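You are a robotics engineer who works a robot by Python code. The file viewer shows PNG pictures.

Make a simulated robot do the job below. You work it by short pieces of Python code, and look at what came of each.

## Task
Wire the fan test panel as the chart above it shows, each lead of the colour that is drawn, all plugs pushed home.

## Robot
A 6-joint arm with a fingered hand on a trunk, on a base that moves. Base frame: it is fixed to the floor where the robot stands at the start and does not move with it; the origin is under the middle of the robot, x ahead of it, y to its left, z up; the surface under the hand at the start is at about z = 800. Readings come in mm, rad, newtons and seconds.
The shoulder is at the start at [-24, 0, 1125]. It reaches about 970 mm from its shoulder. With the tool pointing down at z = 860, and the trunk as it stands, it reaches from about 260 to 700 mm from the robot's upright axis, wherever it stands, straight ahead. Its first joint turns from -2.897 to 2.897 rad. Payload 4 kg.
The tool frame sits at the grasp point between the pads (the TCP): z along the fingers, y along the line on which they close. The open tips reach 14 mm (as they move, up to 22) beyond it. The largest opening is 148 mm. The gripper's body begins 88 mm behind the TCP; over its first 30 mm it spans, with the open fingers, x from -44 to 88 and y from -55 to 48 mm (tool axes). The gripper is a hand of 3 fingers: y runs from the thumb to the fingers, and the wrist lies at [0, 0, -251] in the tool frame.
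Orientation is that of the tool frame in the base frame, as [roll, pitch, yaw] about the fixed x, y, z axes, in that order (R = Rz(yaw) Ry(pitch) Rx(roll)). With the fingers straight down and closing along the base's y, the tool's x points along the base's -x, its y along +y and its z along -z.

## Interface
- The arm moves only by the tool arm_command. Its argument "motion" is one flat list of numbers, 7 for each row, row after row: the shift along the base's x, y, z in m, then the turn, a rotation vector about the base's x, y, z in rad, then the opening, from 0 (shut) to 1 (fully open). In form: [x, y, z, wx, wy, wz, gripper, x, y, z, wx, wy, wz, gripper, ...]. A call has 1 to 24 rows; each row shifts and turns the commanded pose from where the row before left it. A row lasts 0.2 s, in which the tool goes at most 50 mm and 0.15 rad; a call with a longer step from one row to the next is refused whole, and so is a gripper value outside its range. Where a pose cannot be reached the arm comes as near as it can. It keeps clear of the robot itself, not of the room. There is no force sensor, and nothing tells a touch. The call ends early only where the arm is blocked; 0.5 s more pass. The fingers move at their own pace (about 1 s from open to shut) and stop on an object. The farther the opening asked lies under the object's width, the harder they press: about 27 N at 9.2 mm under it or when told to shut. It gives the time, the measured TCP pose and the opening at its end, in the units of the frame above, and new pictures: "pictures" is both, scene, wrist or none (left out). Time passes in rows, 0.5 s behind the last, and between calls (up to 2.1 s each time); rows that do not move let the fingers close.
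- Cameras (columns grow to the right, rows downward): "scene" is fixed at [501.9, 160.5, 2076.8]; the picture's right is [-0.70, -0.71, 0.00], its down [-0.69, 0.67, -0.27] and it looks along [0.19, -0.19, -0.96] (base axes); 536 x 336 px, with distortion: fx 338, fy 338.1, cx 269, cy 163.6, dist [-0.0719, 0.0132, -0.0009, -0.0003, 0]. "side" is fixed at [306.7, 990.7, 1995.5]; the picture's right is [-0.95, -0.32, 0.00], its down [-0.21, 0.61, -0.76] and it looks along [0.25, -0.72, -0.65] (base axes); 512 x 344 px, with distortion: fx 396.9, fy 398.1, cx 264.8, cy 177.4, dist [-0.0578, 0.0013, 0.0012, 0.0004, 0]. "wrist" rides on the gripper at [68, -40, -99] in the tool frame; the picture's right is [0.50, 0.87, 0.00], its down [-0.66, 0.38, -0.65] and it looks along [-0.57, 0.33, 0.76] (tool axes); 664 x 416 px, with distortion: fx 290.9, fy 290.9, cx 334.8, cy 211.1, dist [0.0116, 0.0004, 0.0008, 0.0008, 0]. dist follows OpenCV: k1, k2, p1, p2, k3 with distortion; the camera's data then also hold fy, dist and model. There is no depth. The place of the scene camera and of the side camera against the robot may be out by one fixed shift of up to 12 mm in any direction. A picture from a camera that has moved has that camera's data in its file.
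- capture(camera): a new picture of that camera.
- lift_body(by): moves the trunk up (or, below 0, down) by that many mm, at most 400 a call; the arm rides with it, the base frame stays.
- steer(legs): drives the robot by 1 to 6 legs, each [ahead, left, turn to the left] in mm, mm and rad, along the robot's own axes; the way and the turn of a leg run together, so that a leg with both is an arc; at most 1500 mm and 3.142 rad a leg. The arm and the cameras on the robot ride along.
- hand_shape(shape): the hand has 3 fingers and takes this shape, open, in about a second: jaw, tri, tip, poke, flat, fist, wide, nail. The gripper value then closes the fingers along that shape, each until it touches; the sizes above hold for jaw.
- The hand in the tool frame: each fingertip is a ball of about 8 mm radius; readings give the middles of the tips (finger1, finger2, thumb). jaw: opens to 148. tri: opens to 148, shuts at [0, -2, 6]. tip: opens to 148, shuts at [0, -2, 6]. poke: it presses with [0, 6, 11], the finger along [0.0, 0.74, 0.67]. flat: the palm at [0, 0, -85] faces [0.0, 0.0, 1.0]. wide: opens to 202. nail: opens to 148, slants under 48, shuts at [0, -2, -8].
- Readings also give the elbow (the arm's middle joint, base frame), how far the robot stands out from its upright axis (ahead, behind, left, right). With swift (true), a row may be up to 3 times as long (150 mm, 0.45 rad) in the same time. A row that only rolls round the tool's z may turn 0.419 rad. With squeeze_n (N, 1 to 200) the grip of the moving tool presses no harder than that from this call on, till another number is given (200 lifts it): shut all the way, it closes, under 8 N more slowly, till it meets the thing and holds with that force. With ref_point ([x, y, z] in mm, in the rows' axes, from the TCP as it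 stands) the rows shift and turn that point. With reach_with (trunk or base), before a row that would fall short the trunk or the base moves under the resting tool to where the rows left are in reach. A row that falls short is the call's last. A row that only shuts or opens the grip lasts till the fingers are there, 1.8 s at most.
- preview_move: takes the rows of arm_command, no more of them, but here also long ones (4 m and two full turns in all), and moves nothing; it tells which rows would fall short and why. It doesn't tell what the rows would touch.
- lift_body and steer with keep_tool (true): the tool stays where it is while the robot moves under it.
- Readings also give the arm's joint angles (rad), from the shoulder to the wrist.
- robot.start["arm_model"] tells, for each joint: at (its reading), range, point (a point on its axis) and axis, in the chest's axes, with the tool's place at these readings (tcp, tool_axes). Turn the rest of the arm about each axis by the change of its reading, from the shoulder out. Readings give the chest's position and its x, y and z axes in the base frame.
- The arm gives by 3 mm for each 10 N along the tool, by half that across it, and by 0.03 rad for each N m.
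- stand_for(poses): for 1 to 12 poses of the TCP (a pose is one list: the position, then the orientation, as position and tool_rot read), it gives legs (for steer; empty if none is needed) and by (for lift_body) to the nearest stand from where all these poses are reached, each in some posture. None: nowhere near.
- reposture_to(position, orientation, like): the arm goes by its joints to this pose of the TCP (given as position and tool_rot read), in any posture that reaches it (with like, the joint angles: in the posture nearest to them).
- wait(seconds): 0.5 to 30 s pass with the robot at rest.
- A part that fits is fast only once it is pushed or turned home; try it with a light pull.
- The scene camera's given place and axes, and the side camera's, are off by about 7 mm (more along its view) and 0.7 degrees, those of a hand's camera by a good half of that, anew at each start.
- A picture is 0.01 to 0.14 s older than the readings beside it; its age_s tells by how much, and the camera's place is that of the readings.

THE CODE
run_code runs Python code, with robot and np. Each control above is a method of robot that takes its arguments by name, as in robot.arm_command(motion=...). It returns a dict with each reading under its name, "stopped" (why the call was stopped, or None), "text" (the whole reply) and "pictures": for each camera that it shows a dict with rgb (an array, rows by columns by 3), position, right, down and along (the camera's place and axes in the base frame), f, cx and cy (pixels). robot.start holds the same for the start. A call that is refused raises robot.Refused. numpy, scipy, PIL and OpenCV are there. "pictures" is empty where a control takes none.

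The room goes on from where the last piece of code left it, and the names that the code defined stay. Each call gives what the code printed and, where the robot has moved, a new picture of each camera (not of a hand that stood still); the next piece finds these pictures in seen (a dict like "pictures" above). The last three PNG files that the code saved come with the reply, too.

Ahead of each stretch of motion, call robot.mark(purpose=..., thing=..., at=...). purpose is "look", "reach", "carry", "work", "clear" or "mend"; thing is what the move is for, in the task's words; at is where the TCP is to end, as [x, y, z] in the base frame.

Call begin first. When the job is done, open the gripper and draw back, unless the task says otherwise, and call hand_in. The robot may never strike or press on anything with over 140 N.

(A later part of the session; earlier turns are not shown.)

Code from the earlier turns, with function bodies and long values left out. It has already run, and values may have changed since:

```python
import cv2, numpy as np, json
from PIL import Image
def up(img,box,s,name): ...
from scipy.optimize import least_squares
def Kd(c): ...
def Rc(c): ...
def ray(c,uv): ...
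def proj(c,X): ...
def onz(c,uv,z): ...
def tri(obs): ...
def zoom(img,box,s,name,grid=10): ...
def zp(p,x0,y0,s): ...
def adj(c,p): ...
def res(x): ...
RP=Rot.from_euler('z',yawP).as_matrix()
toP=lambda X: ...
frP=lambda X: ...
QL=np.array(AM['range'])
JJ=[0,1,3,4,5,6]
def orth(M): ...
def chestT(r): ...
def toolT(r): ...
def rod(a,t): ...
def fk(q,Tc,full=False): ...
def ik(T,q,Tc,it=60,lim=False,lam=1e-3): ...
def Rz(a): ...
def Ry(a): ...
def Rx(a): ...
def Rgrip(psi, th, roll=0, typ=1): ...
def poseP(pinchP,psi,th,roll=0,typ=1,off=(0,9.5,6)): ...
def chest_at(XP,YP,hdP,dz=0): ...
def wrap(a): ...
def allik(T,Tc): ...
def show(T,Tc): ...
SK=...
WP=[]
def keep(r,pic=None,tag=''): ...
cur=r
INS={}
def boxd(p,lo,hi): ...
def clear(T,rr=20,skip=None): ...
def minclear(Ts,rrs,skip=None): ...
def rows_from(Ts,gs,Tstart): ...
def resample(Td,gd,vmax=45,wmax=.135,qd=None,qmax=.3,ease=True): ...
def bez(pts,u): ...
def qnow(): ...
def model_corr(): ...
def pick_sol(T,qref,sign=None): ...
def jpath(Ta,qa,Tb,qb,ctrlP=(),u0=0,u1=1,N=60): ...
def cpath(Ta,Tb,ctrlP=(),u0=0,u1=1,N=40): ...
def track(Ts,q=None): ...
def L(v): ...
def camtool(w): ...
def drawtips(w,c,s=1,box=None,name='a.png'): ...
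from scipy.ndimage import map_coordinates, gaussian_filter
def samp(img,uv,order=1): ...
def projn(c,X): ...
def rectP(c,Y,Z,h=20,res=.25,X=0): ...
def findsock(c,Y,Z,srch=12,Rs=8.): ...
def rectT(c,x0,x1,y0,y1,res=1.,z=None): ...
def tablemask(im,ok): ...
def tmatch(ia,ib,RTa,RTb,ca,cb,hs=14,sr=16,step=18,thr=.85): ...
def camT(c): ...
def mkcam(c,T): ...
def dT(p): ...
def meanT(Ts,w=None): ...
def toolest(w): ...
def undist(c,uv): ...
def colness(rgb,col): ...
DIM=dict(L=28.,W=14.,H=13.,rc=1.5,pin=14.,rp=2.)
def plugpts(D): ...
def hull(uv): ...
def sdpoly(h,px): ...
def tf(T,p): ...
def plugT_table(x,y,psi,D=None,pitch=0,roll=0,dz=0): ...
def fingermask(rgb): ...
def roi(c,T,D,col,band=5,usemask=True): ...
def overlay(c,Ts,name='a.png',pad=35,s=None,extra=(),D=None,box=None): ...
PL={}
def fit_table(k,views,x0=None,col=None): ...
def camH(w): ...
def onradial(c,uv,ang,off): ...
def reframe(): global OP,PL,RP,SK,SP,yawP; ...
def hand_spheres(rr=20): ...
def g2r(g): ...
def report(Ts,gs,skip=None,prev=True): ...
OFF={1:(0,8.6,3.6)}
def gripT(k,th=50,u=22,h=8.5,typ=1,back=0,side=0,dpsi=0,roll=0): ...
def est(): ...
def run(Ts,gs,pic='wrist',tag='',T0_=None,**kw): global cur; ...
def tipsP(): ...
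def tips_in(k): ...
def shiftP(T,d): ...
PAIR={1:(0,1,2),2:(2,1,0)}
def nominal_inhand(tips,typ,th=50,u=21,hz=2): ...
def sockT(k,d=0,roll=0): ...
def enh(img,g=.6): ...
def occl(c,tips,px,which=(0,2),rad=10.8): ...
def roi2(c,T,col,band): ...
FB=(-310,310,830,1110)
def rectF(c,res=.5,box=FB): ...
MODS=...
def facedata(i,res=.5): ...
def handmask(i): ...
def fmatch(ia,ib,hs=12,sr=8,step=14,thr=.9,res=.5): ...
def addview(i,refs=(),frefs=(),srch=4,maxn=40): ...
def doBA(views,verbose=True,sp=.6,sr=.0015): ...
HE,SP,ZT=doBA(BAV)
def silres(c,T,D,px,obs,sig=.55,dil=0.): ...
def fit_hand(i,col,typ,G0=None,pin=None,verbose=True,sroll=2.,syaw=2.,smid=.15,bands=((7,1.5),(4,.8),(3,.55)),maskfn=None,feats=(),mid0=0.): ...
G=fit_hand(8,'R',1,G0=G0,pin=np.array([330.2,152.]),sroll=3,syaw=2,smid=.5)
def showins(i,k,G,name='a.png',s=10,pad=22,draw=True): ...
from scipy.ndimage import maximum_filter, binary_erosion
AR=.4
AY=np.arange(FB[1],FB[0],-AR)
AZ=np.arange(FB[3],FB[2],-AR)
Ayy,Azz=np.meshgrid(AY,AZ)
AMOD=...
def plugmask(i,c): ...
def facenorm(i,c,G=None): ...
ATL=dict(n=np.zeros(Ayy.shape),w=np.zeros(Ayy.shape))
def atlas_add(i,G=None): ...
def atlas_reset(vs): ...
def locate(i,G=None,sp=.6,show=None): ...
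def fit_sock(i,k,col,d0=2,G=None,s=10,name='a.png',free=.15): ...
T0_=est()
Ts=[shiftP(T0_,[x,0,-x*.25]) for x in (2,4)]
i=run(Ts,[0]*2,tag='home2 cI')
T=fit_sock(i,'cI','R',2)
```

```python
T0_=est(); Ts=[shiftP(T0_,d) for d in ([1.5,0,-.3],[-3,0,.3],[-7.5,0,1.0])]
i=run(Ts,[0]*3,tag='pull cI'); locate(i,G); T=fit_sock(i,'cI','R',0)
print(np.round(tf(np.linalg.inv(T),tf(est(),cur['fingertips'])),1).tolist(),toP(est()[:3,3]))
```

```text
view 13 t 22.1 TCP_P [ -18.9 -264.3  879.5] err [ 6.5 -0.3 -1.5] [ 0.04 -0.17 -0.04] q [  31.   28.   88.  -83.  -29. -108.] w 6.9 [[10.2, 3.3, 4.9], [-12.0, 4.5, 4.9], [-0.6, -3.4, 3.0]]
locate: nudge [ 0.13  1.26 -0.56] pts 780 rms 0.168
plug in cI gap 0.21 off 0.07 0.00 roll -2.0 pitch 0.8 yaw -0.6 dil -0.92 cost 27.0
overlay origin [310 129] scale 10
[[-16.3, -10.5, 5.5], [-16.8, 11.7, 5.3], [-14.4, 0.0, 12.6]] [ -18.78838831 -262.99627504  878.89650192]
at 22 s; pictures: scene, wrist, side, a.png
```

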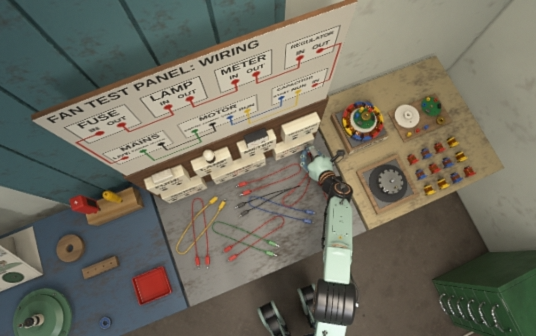

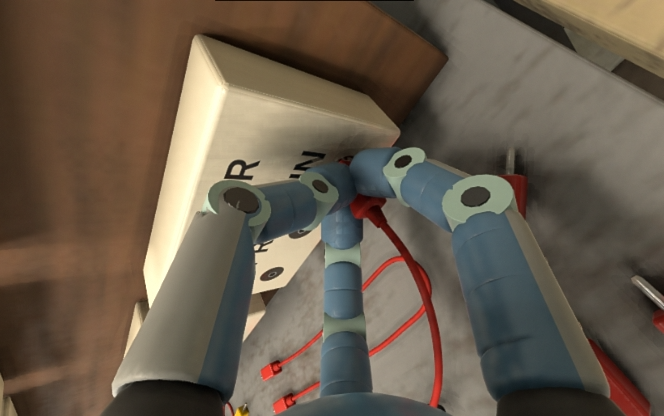

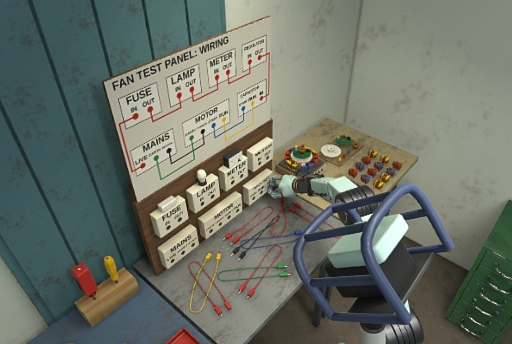

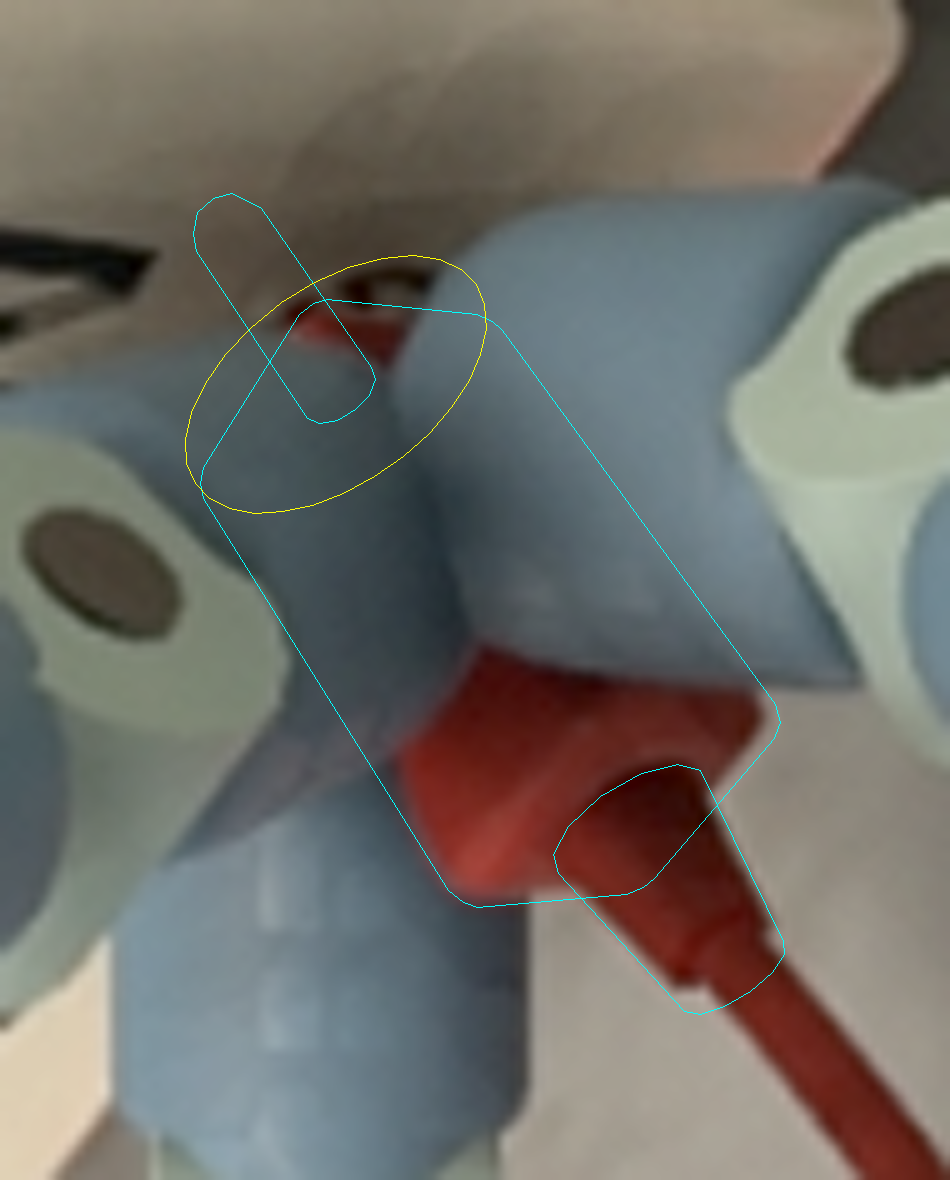

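```python
INS['cI']='R'
Tg=gripT('R2a',u=23); Th=shiftP(gripT('R2a',u=23,h=85),[-42,5,0])
T0_=est(); T1=shiftP(T0_,[-6,0,1]); qb=pick_sol(Th,qnow(),1); p0=toP(T1[:3,3]); p1=toP(Th[:3,3])
Td,qd=jpath(T1,ik(T1,qnow(),chestT(cur))[0],Th,qb,[p0+[-45,0,12],p1+[0,0,12]],u0=.2)
Ts,gs=resample(Td,np.full(len(Td),.25),qd=qd,vmax=30)
Ts=[T0_,T1]+Ts; gs=np.r_[.15,.2,gs]; report(Ts,gs)
robot.mark(purpose='clear',thing='red lead in CAPACITOR IN',at=L(Th[:3,3]))
i=run(Ts,gs,tag='hover R2a'); locate(i); fit_sock(i,'cI','R',0,s=8)
zoom(WP[i]['cam']['rgb'],(100,0,664,416),2.4,'b.png',20)
zoom(seen['side']['rgb'],(230,150,330,250),10,'c.png')
```

```text
11 rows; q end [ 17.  19.  94. -65.  28. -89.] max step [2. 4. 4. 3. 8. 3.] margin [132.  90.  47.  82.  86.  62.]
clear {'low': (0.0, 20, 0), 'board': (36.0, 20, 0), 'cI': (-4.1, 0, 0)}
would fall short: row 8 (row 8: the arm can't take that pose from this posture; short by 5.0 mm and 0.122 rad; another posture of the arm reaches the last pose; with reach_with the robot looks for a place from which the rows are in reach)
view 14 t 24.5 TCP_P [ -84.5 -275.6  897.9] err [11.   4.2  4.3] [-0.77 -2.09 25.15] q [ 25.  17. 100. -80.  -1. -92.] w 36.8 [[22.6, 14.5, 6.4], [-21.7, 12.2, 5.9], [0.0, -26.6, 5.8]]
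locate: nudge [-0.33  0.29  0.08] pts 1293 rms 0.067
plug in cI gap 0.32 off -0.02 -0.00 roll 5.4 pitch -0.1 yaw 0.5 dil -0.04 cost 14.7
overlay origin [254 140] scale 8
at 25 s; pictures: scene, wrist, side, a.png, b.png, c.png
```

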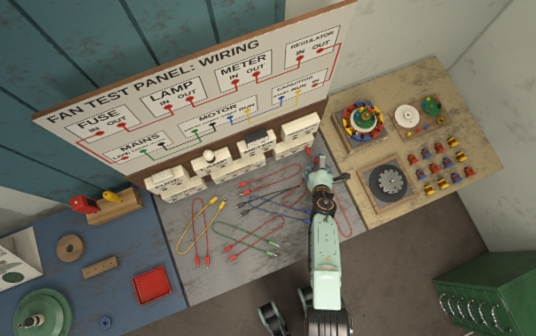

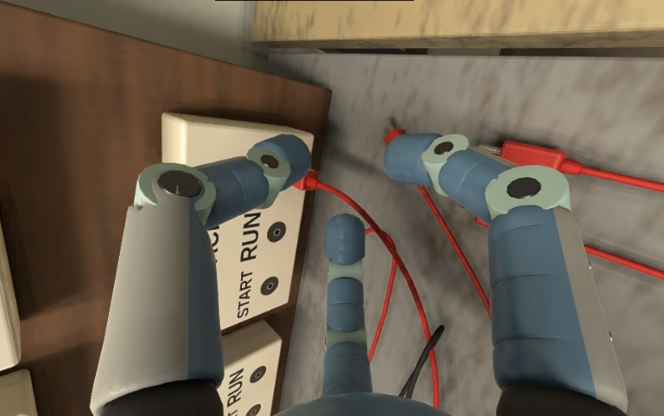

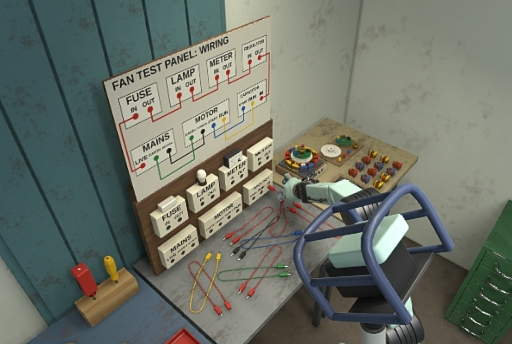

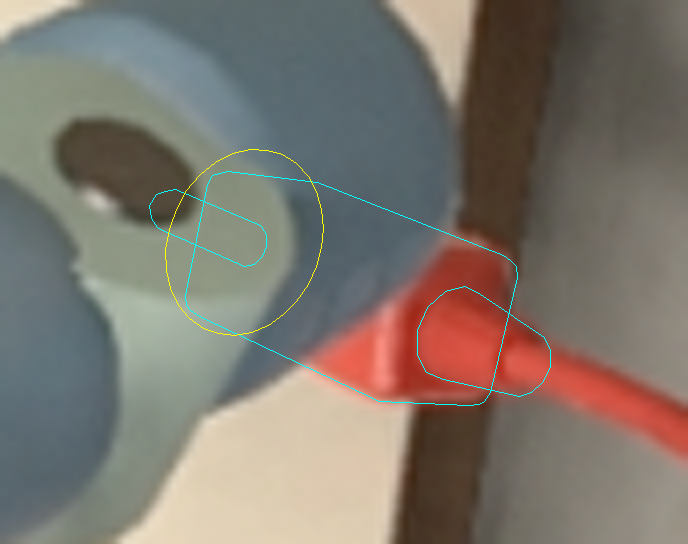

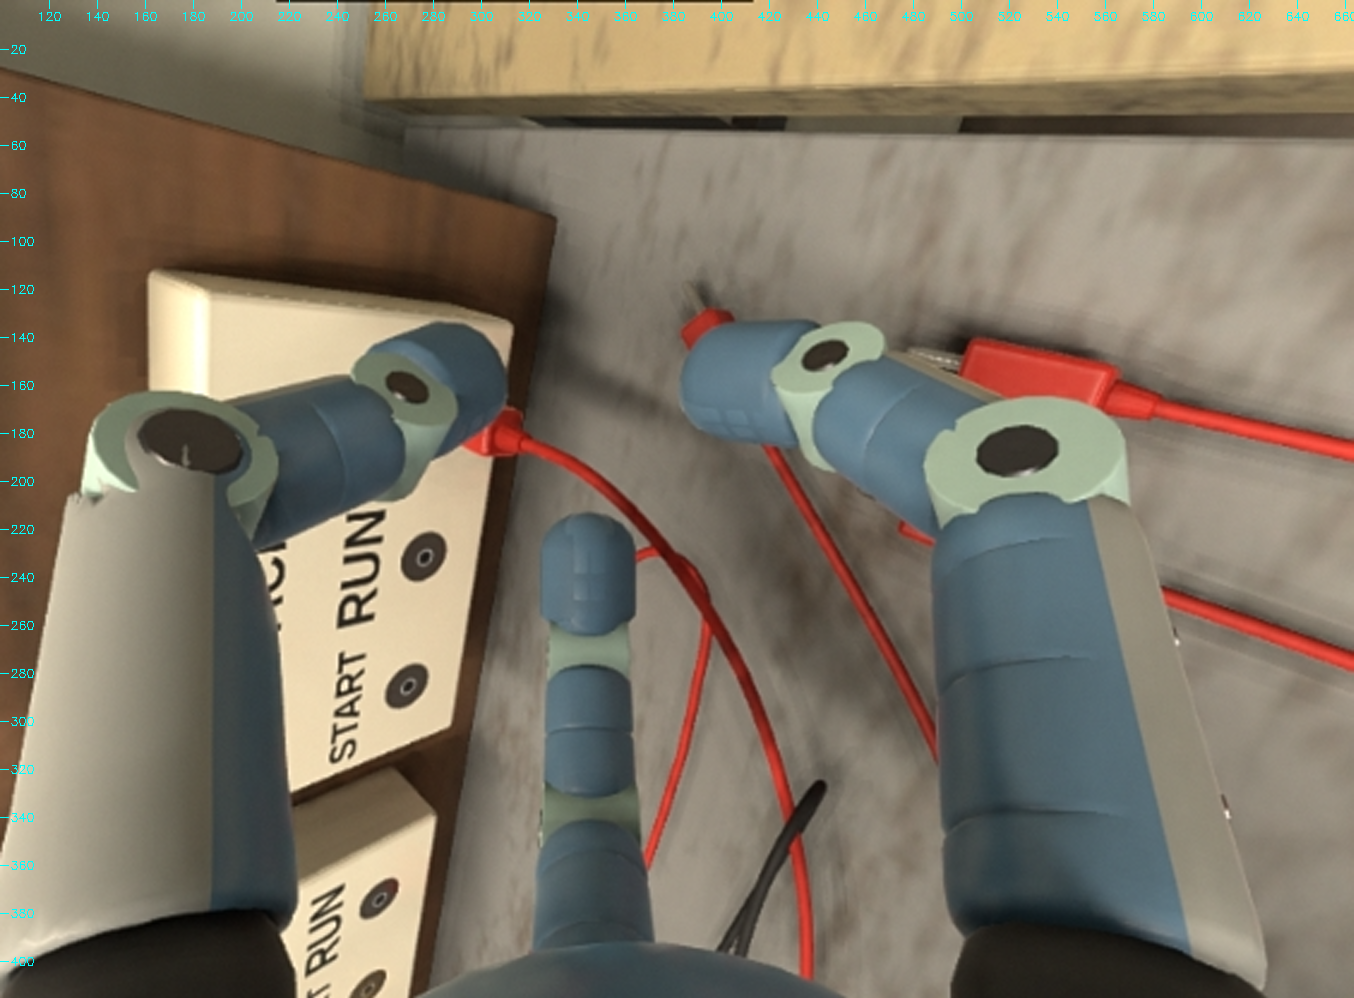

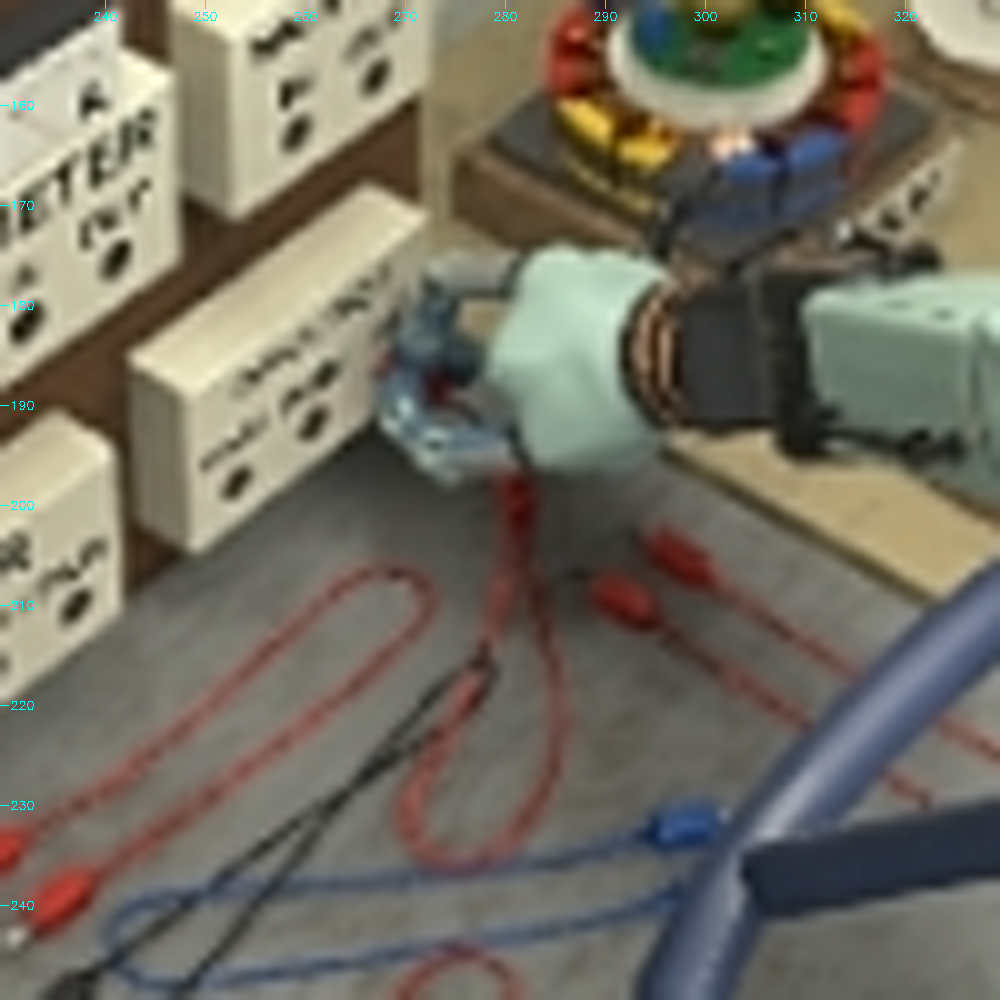

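```python
PAIR[2]=(1,2,0); OFF[2]=OFF[1]=(0,8.6,4.5)
def g2r(g): return np.interp(g,[0,.19,.225,.25,1],[8,16,23,26.4,82])
def prev(Ts,gs):
    rows=rows_from(Ts,gs,est())[:24]; return robot.preview_move(motion=rows.ravel().tolist())['text'].split('fingertips')[0].strip()
def report(Ts,gs,skip=None,pv=True,qs=None):
    qs=track(Ts); print(len(Ts),'rows; q end',np.round(np.degrees(qs[-1][JJ])),'max step',np.round(np.degrees(np.abs(np.diff(np.vstack([qnow(),qs]),axis=0)).max(0)[JJ])),'margin',np.round(np.degrees(np.minimum(qs-QL[:,0],QL[:,1]-qs).min(0)[JJ])))
    print('clear',minclear(Ts,[max(14,g2r(g)) for g in gs],skip))
    if pv:
        t=prev(Ts,gs); print(t); return t.startswith('every row')
def clear(T,rr=20,skip=None):
    S=hand_spheres(rr); p=toP(S[:,:3]@T[:3,:3].T+T[:3,3]); R=S[:,3]
    out={'table':p[:,2]-ZT-R,'low':boxd(p,[0,-290,844],[50,284,932])-R,'up':boxd(p,[0,-290,1004],[50,280,1135])-R,'board':boxd(p,[36,-310,700],[70,310,1700])-R,'right':boxd(p,[-330,-700,700],[60,-400,920])-R}
    for k in INS:
        if k!=skip: out[k]=boxd(p,[-38,SK[k][0]-7,SK[k][1]-7],[0,SK[k][0]+7,SK[k][1]+7])-R
    return {k:(round(float(v.min()),1),int(v.argmin())) for k,v in out.items()}
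for k in PL:
    if k not in('R2a','R2b'): fit_table(k,[1,2])
print({k:np.round(v,1).tolist() for k,v in PL.items()})
for k in ('Kb','R3b'):
    print(k,show(gripT(k,typ=2),chestT(cur)),clear(gripT(k,typ=2),21))
Th=gripT('Kb',typ=2,h=75,back=12,side=-8); qb=pick_sol(Th,qnow(),1)
p0=toP(est()[:3,3]); p1=toP(Th[:3,3])
Td,qd=jpath(est(),qnow(),Th,qb,[p0+[-40,30,70],p1+[-30,-60,60]])
Ts,gs=resample(Td,np.full(len(Td),.21),qd=qd); ok=report(Ts,gs)
print(np.round(np.degrees(track(Ts)[:,JJ])))
```

```text
{'R1a': [-114.4, -304.0, -1.3], 'R1b': [-114.2, -268.1, -1.5], 'R2a': [-41.4, -301.0, -53.4], 'R2b': [-18.9, -272.3, -61.1], 'R3a': [-24.8, 22.7, 82.3], 'R3b': [-61.8, 20.5, 86.6], 'Ka': [-101.1, 56.3, 94.5], 'Kb': [-135.4, 55.3, 100.3], 'Ba': [-229.9, -196.6, -122.0], 'Bb': [-256.7, -173.9, -124.2], 'R4a': [-234.0, 161.1, 100.6], 'R4b': [-269.4, 155.2, 97.6], 'Ga': [-281.4, -17.3, -136.8], 'Gb': [-313.0, 3.0, -135.8], 'Ya': [-38.9, 120.1, -74.6], 'Yb': [-62.4, 99.3, -46.4], 'R5a': [-243.8, 267.7, 168.2], 'R5b': [-254.9, 235.5, 158.2]}
Kb ok [ 16  42  64  47  90 -69] | ok [  16   42   64 -133  -90  111] {'table': (-0.7, 10), 'low': (48.3, 33), 'up': (40.7, 33), 'board': (73.6, 33), 'right': (193.5, 33), 'cI': (98.2, 33)}
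R3b ok [ 19  49  50  52  88 -57] | ok [  19   49   50 -128  -88  123] {'table': (-0.7, 10), 'low': (16.5, 15), 'up': (18.4, 33), 'board': (47.3, 14), 'right': (156.8, 33), 'cI': (68.3, 33)}
22 rows; q end [ 17.  41.  56.  47.  98. -62.] max step [2. 5. 3. 8. 5. 3.] margin [140.  77.  44.  86.  17.  82.]
clear {'up': (27.6, 33, 21)}
every row is in reach
[[ 24.  15. 101. -78.   2. -90.]
 [ 22.  12. 102. -70.   7. -89.]
 [ 19.  11. 103. -63.  12. -88.]
 [ 17.   9. 102. -57.  17. -87.]
 [ 15.   9. 101. -50.  23. -85.]
 [ 13.   9.  99. -44.  28. -84.]
 [ 12.   9.  97. -37.  32. -82.]
 [ 11.   9.  94. -31.  37. -81.]
 [ 10.   9.  92. -25.  42. -79.]
 [ 10.  10.  89. -19.  47. -78.]
 [ 10.  11.  86. -13.  51. -76.]
 [ 10.  13.  83.  -7.  56. -75.]
 [ 11.  14.  80.  -1.  61. -74.]
 [ 12.  16.  77.   5.  65. -72.]
 [ 13.  18.  74.  11.  70. -71.]
 [ 14.  20.  71.  17.  74. -69.]
 [ 15.  23.  69.  22.  79. -68.]
 [ 16.  26.  66.  28.  83. -67.]
 [ 17.  29.  64.  34.  87. -66.]
 [ 17.  33.  61.  39.  91. -64.]
 [ 17.  38.  58.  44.  96. -63.]
 [ 17.  41.  56.  47.  98. -62.]]
at 25 s; pictures: scene, wrist, side
```

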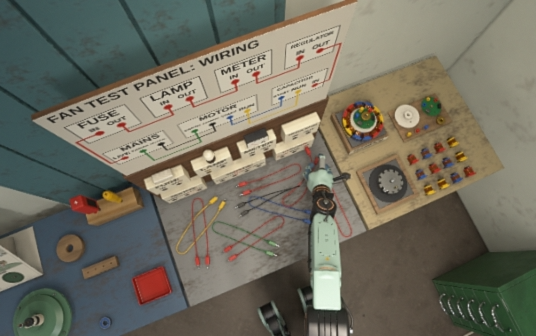

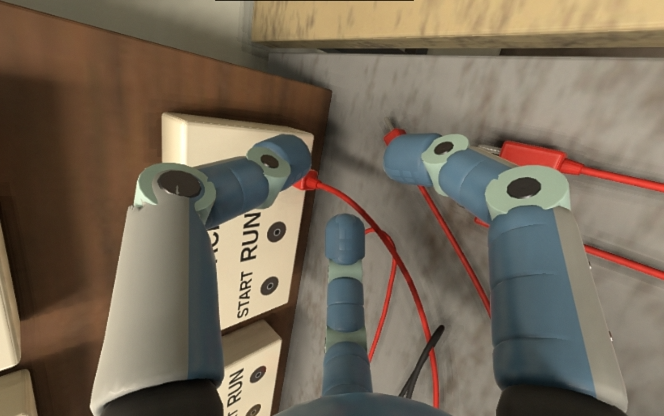

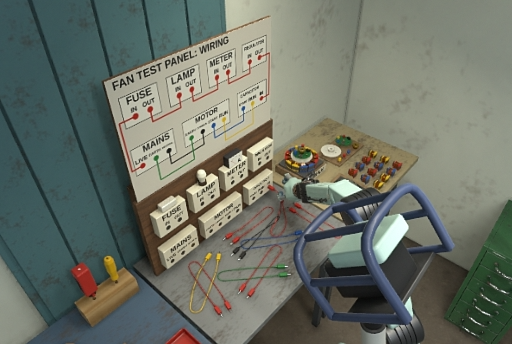

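```python
Th=gripT('Kb',typ=2,h=70,back=12,side=-8,dpsi=-7); qb=pick_sol(Th,qnow(),1)
p0=toP(est()[:3,3]); p1=toP(Th[:3,3])
Td,qd=jpath(est(),qnow(),Th,qb,[p0+[-40,30,70],p1+[-30,-60,60]])
Ts,gs=resample(Td,np.full(len(Td),.21),qd=qd,wmax=.143); ok=report(Ts,gs)
if ok:
    robot.mark(purpose='reach',thing='black lead',at=L(gripT('Kb',typ=2)[:3,3]))
    i=run(Ts,gs,tag='hover K'); locate(i)
    zoom(WP[i]['cam']['rgb'],(0,0,664,416),2.3,'b.png',20)
    zoom(robot.capture(camera='scene')['pictures']['scene']['rgb'],(190,130,360,290),7,'c.png')
```

```text
22 rows; q end [ 18.  37.  64.  50.  91. -62.] max step [2. 4. 3. 8. 5. 3.] margin [140.  81.  44.  85.  24.  83.]
clear {}
every row is in reach
view 15 t 29.4 TCP_P [-121.    25.1  879. ] err [ 0.6 -0.3 -0.2] [-0.04 -0.01 -0.04] q [ 18.  37.  64.  50.  91. -61.] w 30.9 [[20.1, 11.6, 6.5], [-20.1, 10.9, 6.3], [0.3, -23.6, 6.5]]
locate: nudge [ 0.18 -1.39 -0.65] pts 2852 rms 0.121
at 29 s; pictures: scene, wrist, side, b.png, c.png
```

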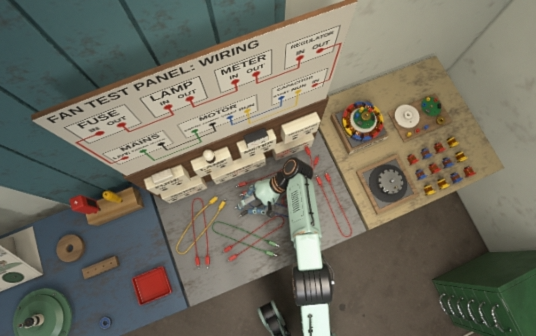

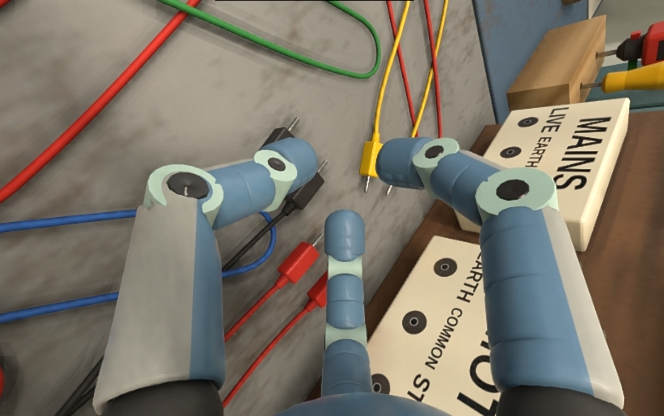

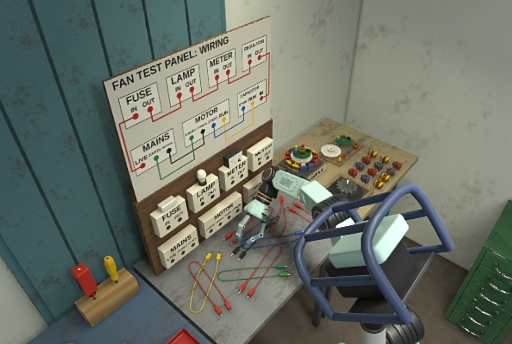

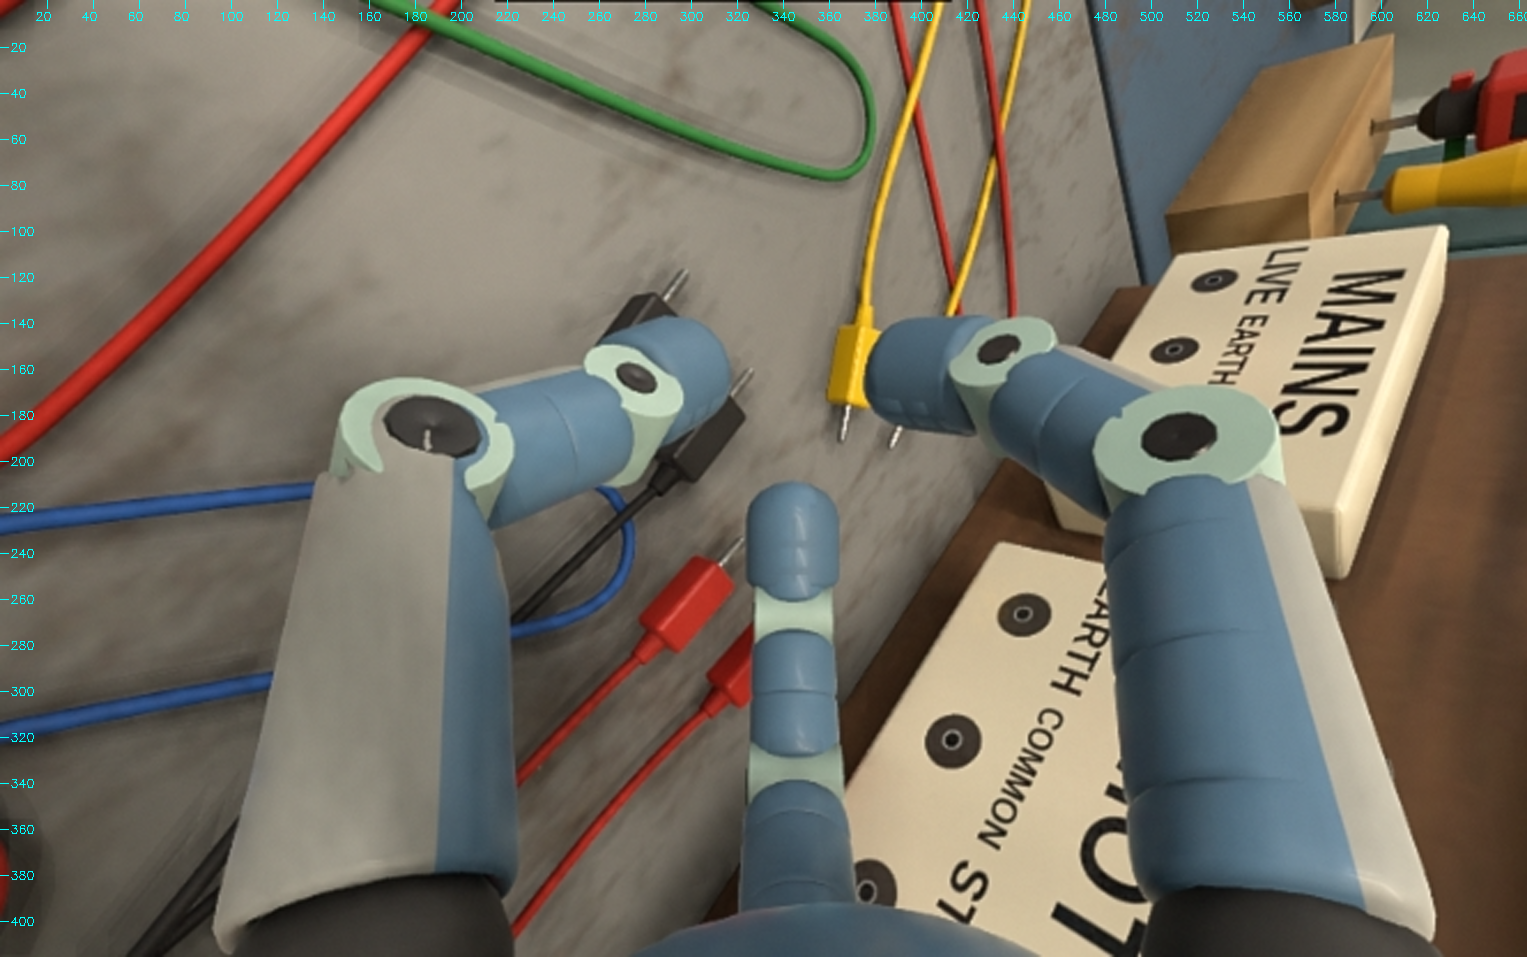

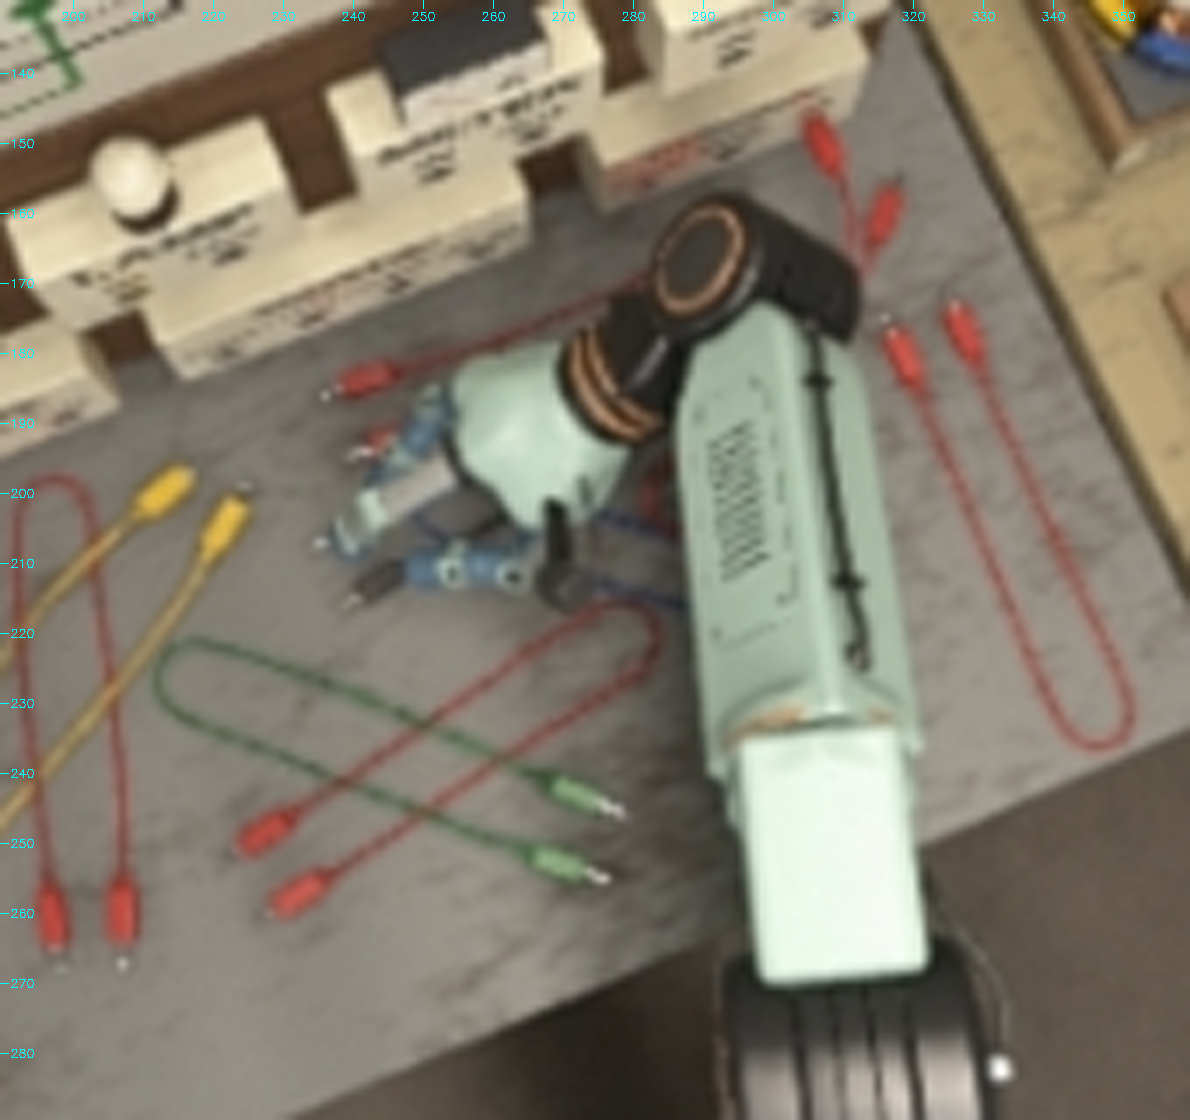

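```python
addview(15,[2,1],[1,2]); addview(14,[3,2],[3,8]); BAV=[0,1,2,3,4,6,8,14,15]; HE,SP,ZT=doBA(BAV); reframe(); atlas_reset([1,2,3,4,8,14,15])
def fit_table(k,views,x0=None,col=None,dz=0,bands=((9,2.),(5,1.),(3.5,.55)),pin=None):
    x=np.r_[PL[k] if x0 is None else x0,0.]; col=col or k[0]
    for band,sig in bands:
        dat=[]
        for v in views:
            c=WP[v]['fit']; px,o=roi2(c,plugT_table(*x[:3],dz=dz),col,band); oc=handmask(v)[px[:,1].astype(int),px[:,0].astype(int)]
            if col in 'KB': o=np.where(oc,0,o)
            dat.append((c,px,o,oc))
        def f(x):
            r=[]
            for c,px,o,oc in dat:
                e=silres(c,plugT_table(*x[:3],dz=dz),DIM,px,o,sig,x[3]); r.append(np.where(oc,np.minimum(e,0),e))
            if pin is not None: r.append((projn(WP[views[-1]]['fit'],tf(plugT_table(*x[:3],dz=dz),[12,0,0]))-pin)*1.5)
            return np.r_[np.concatenate(r),x[3]*1.5]
        s=least_squares(f,x,x_scale=[1,1,2,.3],loss='soft_l1',f_scale=.3); x=s.x
    PL[k]=x[:3]; return np.round(x,2),round(float(np.sqrt(np.mean(s.fun**2))),3)
for k in('Ka','Kb'): print(k,fit_table(k,[1,2]))
for k in('R3b','Yb'): print(k,fit_table(k,[1,2]),fit_table(k,[15]))
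overlay(WP[15]['fit'],[plugT_table(*PL[k]) for k in('Ka','Kb','R3b','R3a','Yb','Ya')],pad=15,name='a.png',s=6)
zoom(enh(WP[15]['cam']['rgb']),(205,195,295,295),10,'b.png')
zoom(enh(WP[2]['cam']['rgb']),(295,220,375,270),16,'c.png')
```

```text
view 15 [('live', 2.2, 0.6, 48), ('earth', 2.1, 0.6, 48), ('mE', 1.7, 0.8, 48), ('mC', 1.7, 0.6, 48), ('t', 2, 40), ('t', 1, 40), ('f', 1, 1), ('f', 2, 23)]
view 14 [('mR', -1.0, 0.7, 48), ('cS', -0.9, 0.4, 48), ('cR', -0.6, 0.3, 48), ('t', 3, 0), ('t', 2, 0), ('f', 3, 2), ('f', 8, 0)]
H pos [  65.29  -41.84 -100.87] +- [0.28 0.32 0.89] rot [-0.11 -0.4  -0.18]
panel X -0.31 yaw 0.016 z [ 868.2  1028.25  800.31] [0.69 0.74 0.71 0.74]
{'live': 258.2, 'earth': 210.1, 'neut': 162.0, 'mE': 72.2, 'mC': 23.9, 'mS': -24.0, 'mR': -71.9, 'cS': -166.8, 'cR': -214.9, 'cI': -262.9, 'FI': 244.0, 'FO': 196.1, 'LI': 94.2, 'LO': 46.2, 'MI': -56.0, 'MO': -104.1, 'RI': -206.0, 'RO': -253.9}
rms sock px 0.04181947450636695 match 0.17654752620249958
[[-0.09  0.26  0.05 -0.05 -0.02  0.01]
 [ 0.15 -0.07 -0.04  0.03  0.   -0.01]
 [ 0.24 -0.01 -0.33  0.07  0.03 -0.02]
 [-0.44 -0.21  0.05  0.01 -0.01  0.05]
 [ 0.06 -0.48  0.   -0.03  0.07  0.07]
 [ 0.54  0.79  0.26 -0.03 -0.07 -0.06]
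 [-0.24 -0.44  0.43  0.02  0.01 -0.  ]
 [-0.37  0.01 -0.3   0.03 -0.01 -0.07]
 [-0.47 -0.46 -0.31 -0.01 -0.02  0.05]]
Ka (array([-1.0095e+02,  5.6840e+01,  9.4200e+01,  2.0000e-02]), 0.138)
Kb (array([-135.33,   55.74,  100.35,    0.  ]), 0.131)
R3b (array([-6.172e+01,  2.088e+01,  8.688e+01, -5.000e-02]), 0.067) (array([-62.22,  21.21,  87.74,  -0.14]), 0.056)
Yb (array([-6.221e+01,  9.989e+01, -4.615e+01,  2.000e-02]), 0.17) (array([-6.331e+01,  9.869e+01, -5.060e+01,  4.000e-02]), 0.079)
overlay origin [233 101] scale 6
at 29 s; pictures: a.png, b.png, c.png
```

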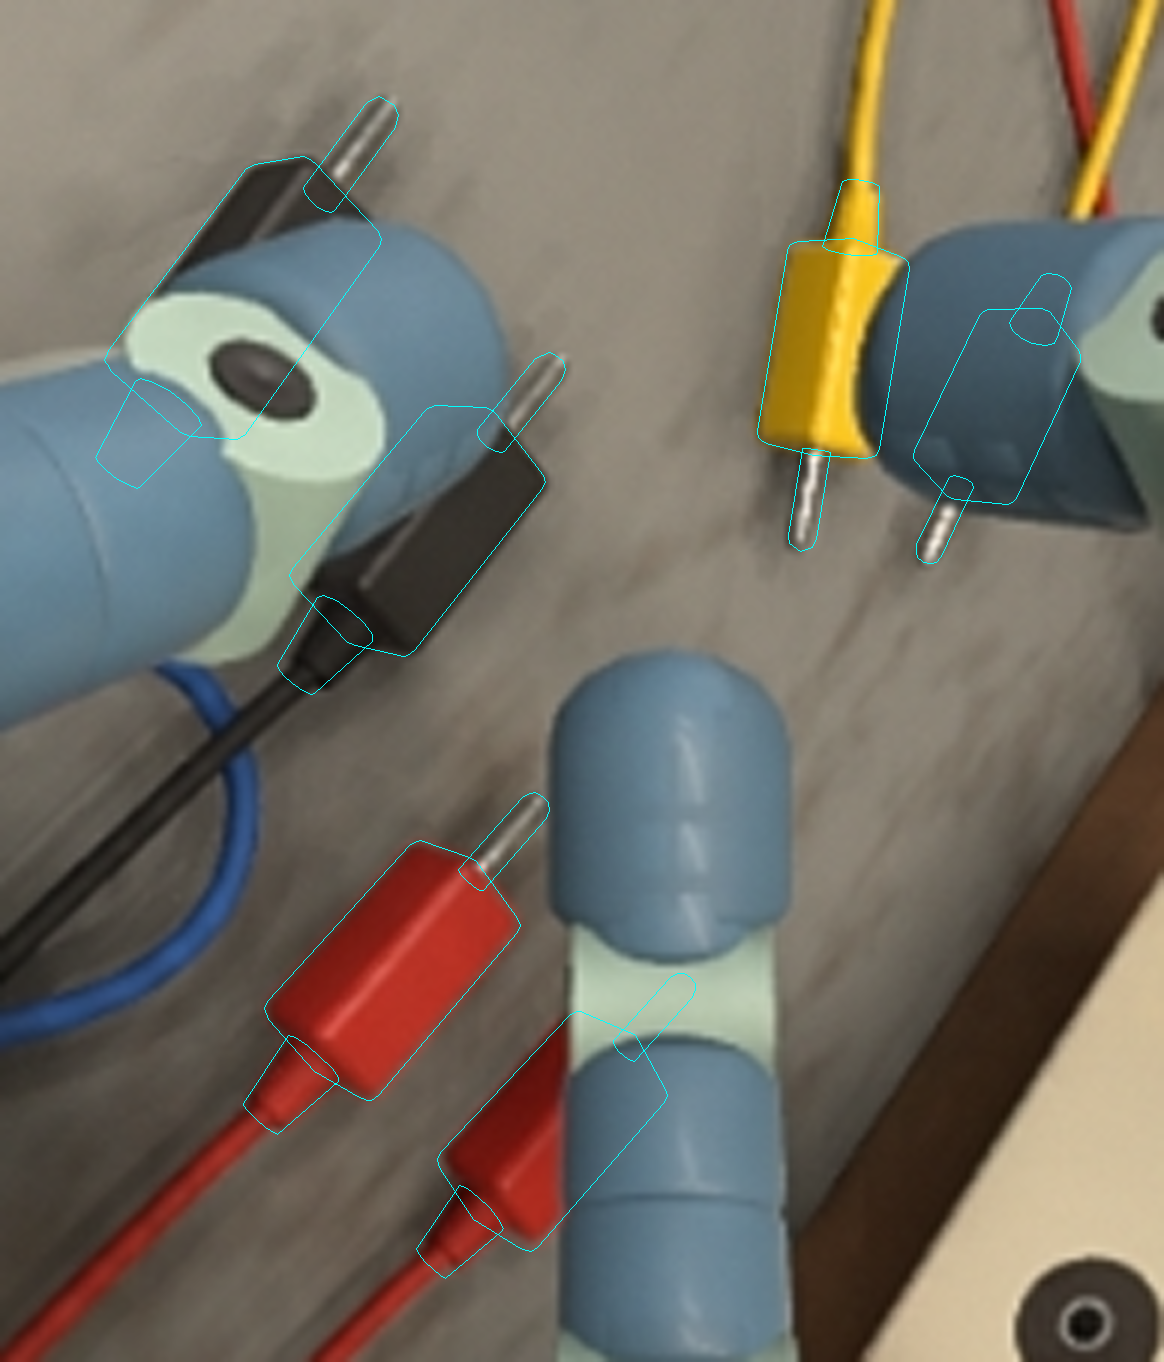

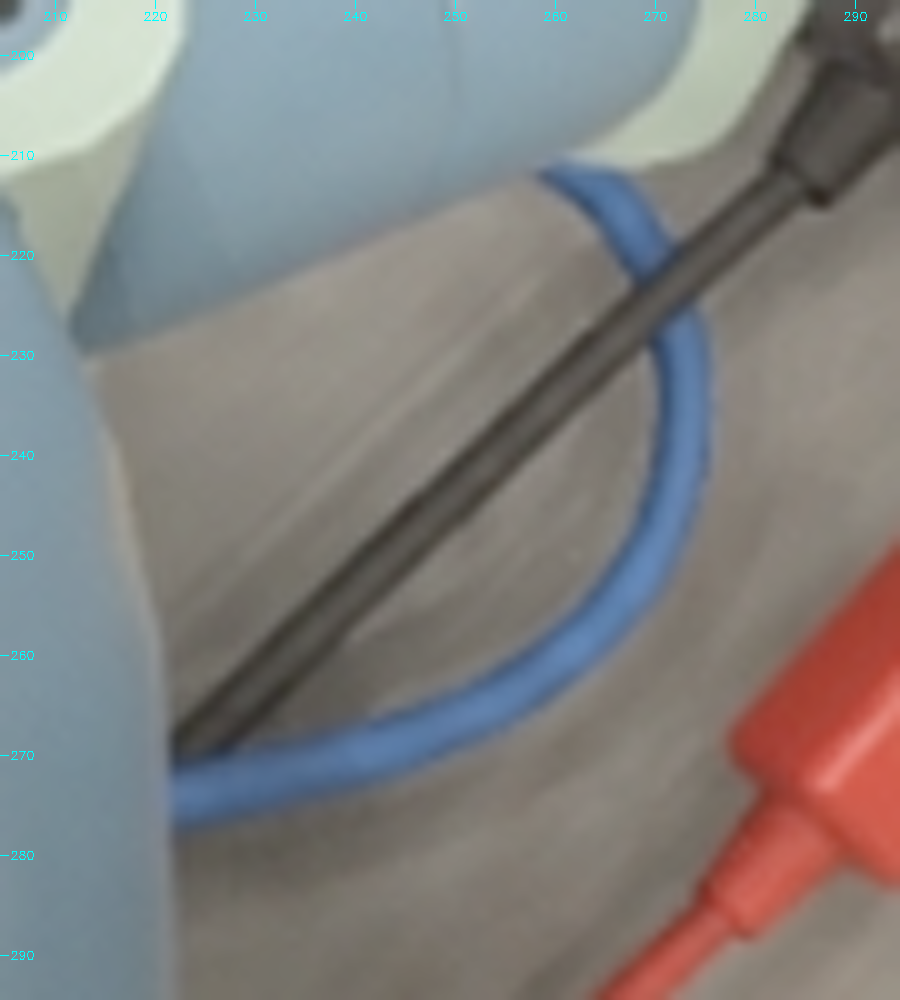

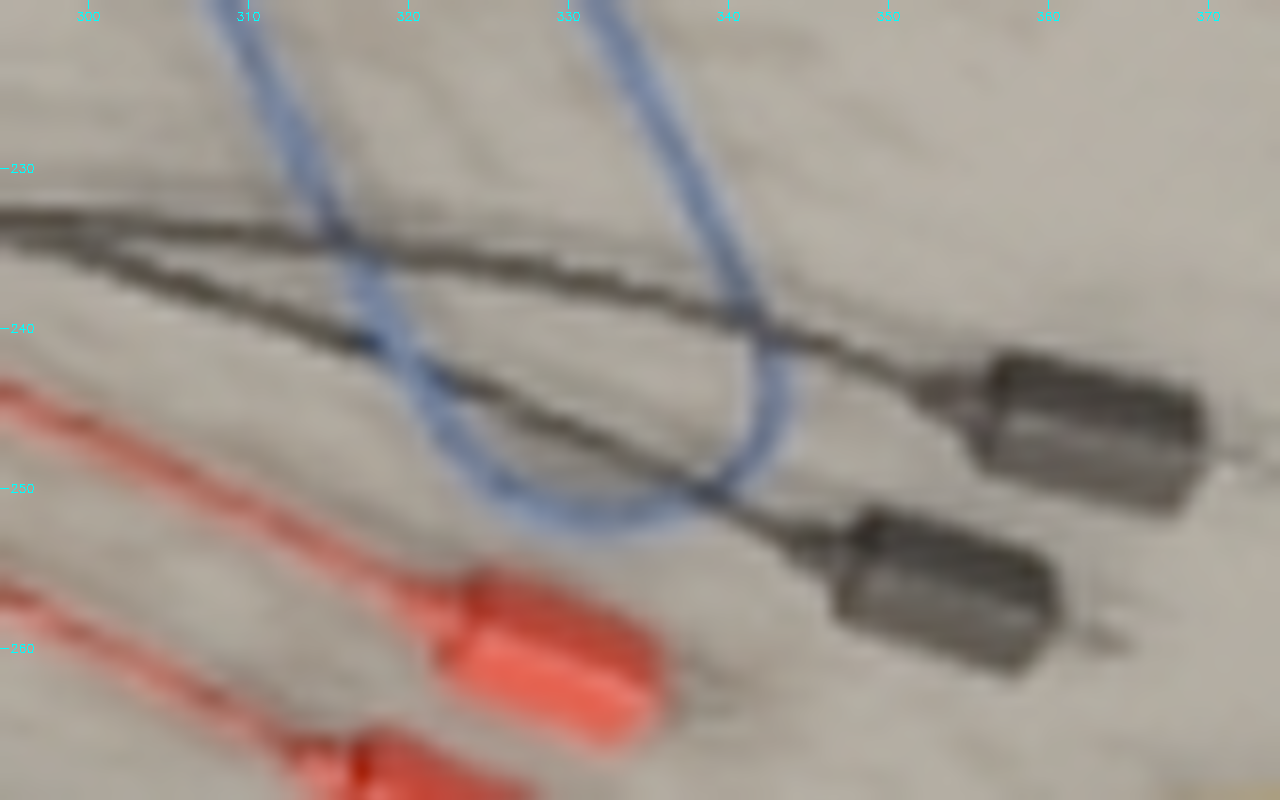

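```python
OFF[1]=OFF[2]=(0,11.5,6.4)
def armclear(q):
    F,ax,pt=fk(q,chestT(cur),True); W=F[:3,3]-251*F[:3,2]; a=ax[4]; E=pt[2]
    S=[(W+a*s,43) for s in (-25,0,25)]
    out={}
    for sg in (1,-1):
        P_=np.array([W+sg*a*s for s in (0,45)]+[W+(E-W)*t+sg*a*20 for t in (.2,.4,.6)]); p=toP(P_); R=np.array([48,52,50,50,50])
        out[sg]=round(float(min((boxd(p,[0,-290,844],[50,284,1135])-R).min(),(p[:,2]-ZT-R).min())),1)
    return out,np.round(a@RP,2)
print(armclear(qnow()))
def approach(k,typ,side=0,u=24,th=50,h=6.7,dpsi=0,up=30,ctrl=None):
    Tg=gripT(k,th=th,u=u,h=h,typ=typ,side=side,dpsi=dpsi); T1=shiftP(Tg,[0,0,up*.5])
    Td=cpath(est(),T1,[toP(T1[:3,3])+[0,0,up]] if ctrl is None else ctrl,u1=.7)
    Ts,gs=resample(Td,np.zeros(len(Td)),vmax=28); Ts+=[shiftP(Tg,[0,0,6]),Tg]
    return Ts,np.full(len(Ts),.21)
Ts,gs=approach('Kb',2,side=3); 
if report(Ts,gs):
    i=run(Ts,gs,tag='at Kb'); locate(i); print(fit_table('Kb',[i])); print(tips_in('Kb'))
    overlay(dict(WP[i]['fit'],rgb=enh(WP[i]['cam']['rgb'])),[plugT_table(*PL[k]) for k in('Ka','Kb')],pad=50,s=6)
```

```text
({1: 35.0, -1: 61.0}, array([0.49, 0.58, 0.65]))
4 rows; q end [ 16.  42.  65.  47.  90. -69.] max step [1. 2. 1. 2. 2. 4.] margin [147.  76.  62. 117.  23. 103.]
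clear {'table': (1.3, 10, 3)}
every row is in reach
view 16 t 30.7 TCP_P [-135.7   34.2  823.2] err [-1.3  0.2  3.3] [ 0.01 -0.87 -0.02] q [ 16.  41.  65.  47.  90. -70.] w 30.3 [[20.1, 11.6, 6.5], [-11.0, 13.8, 2.9], [0.3, -23.6, 6.5]]
locate: nudge [ 0.14 -0.15  0.12] pts 1723 rms 0.093
(array([-134.77,   55.75,  100.28,    0.68]), 0.212)
[[ -1.3   4.9  36.6]
 [-20.7 -12.8  19.4]
 [-23.7  25.1   9.7]]
overlay origin [252  97] scale 6
at 31 s; pictures: scene, wrist, side, a.png
```

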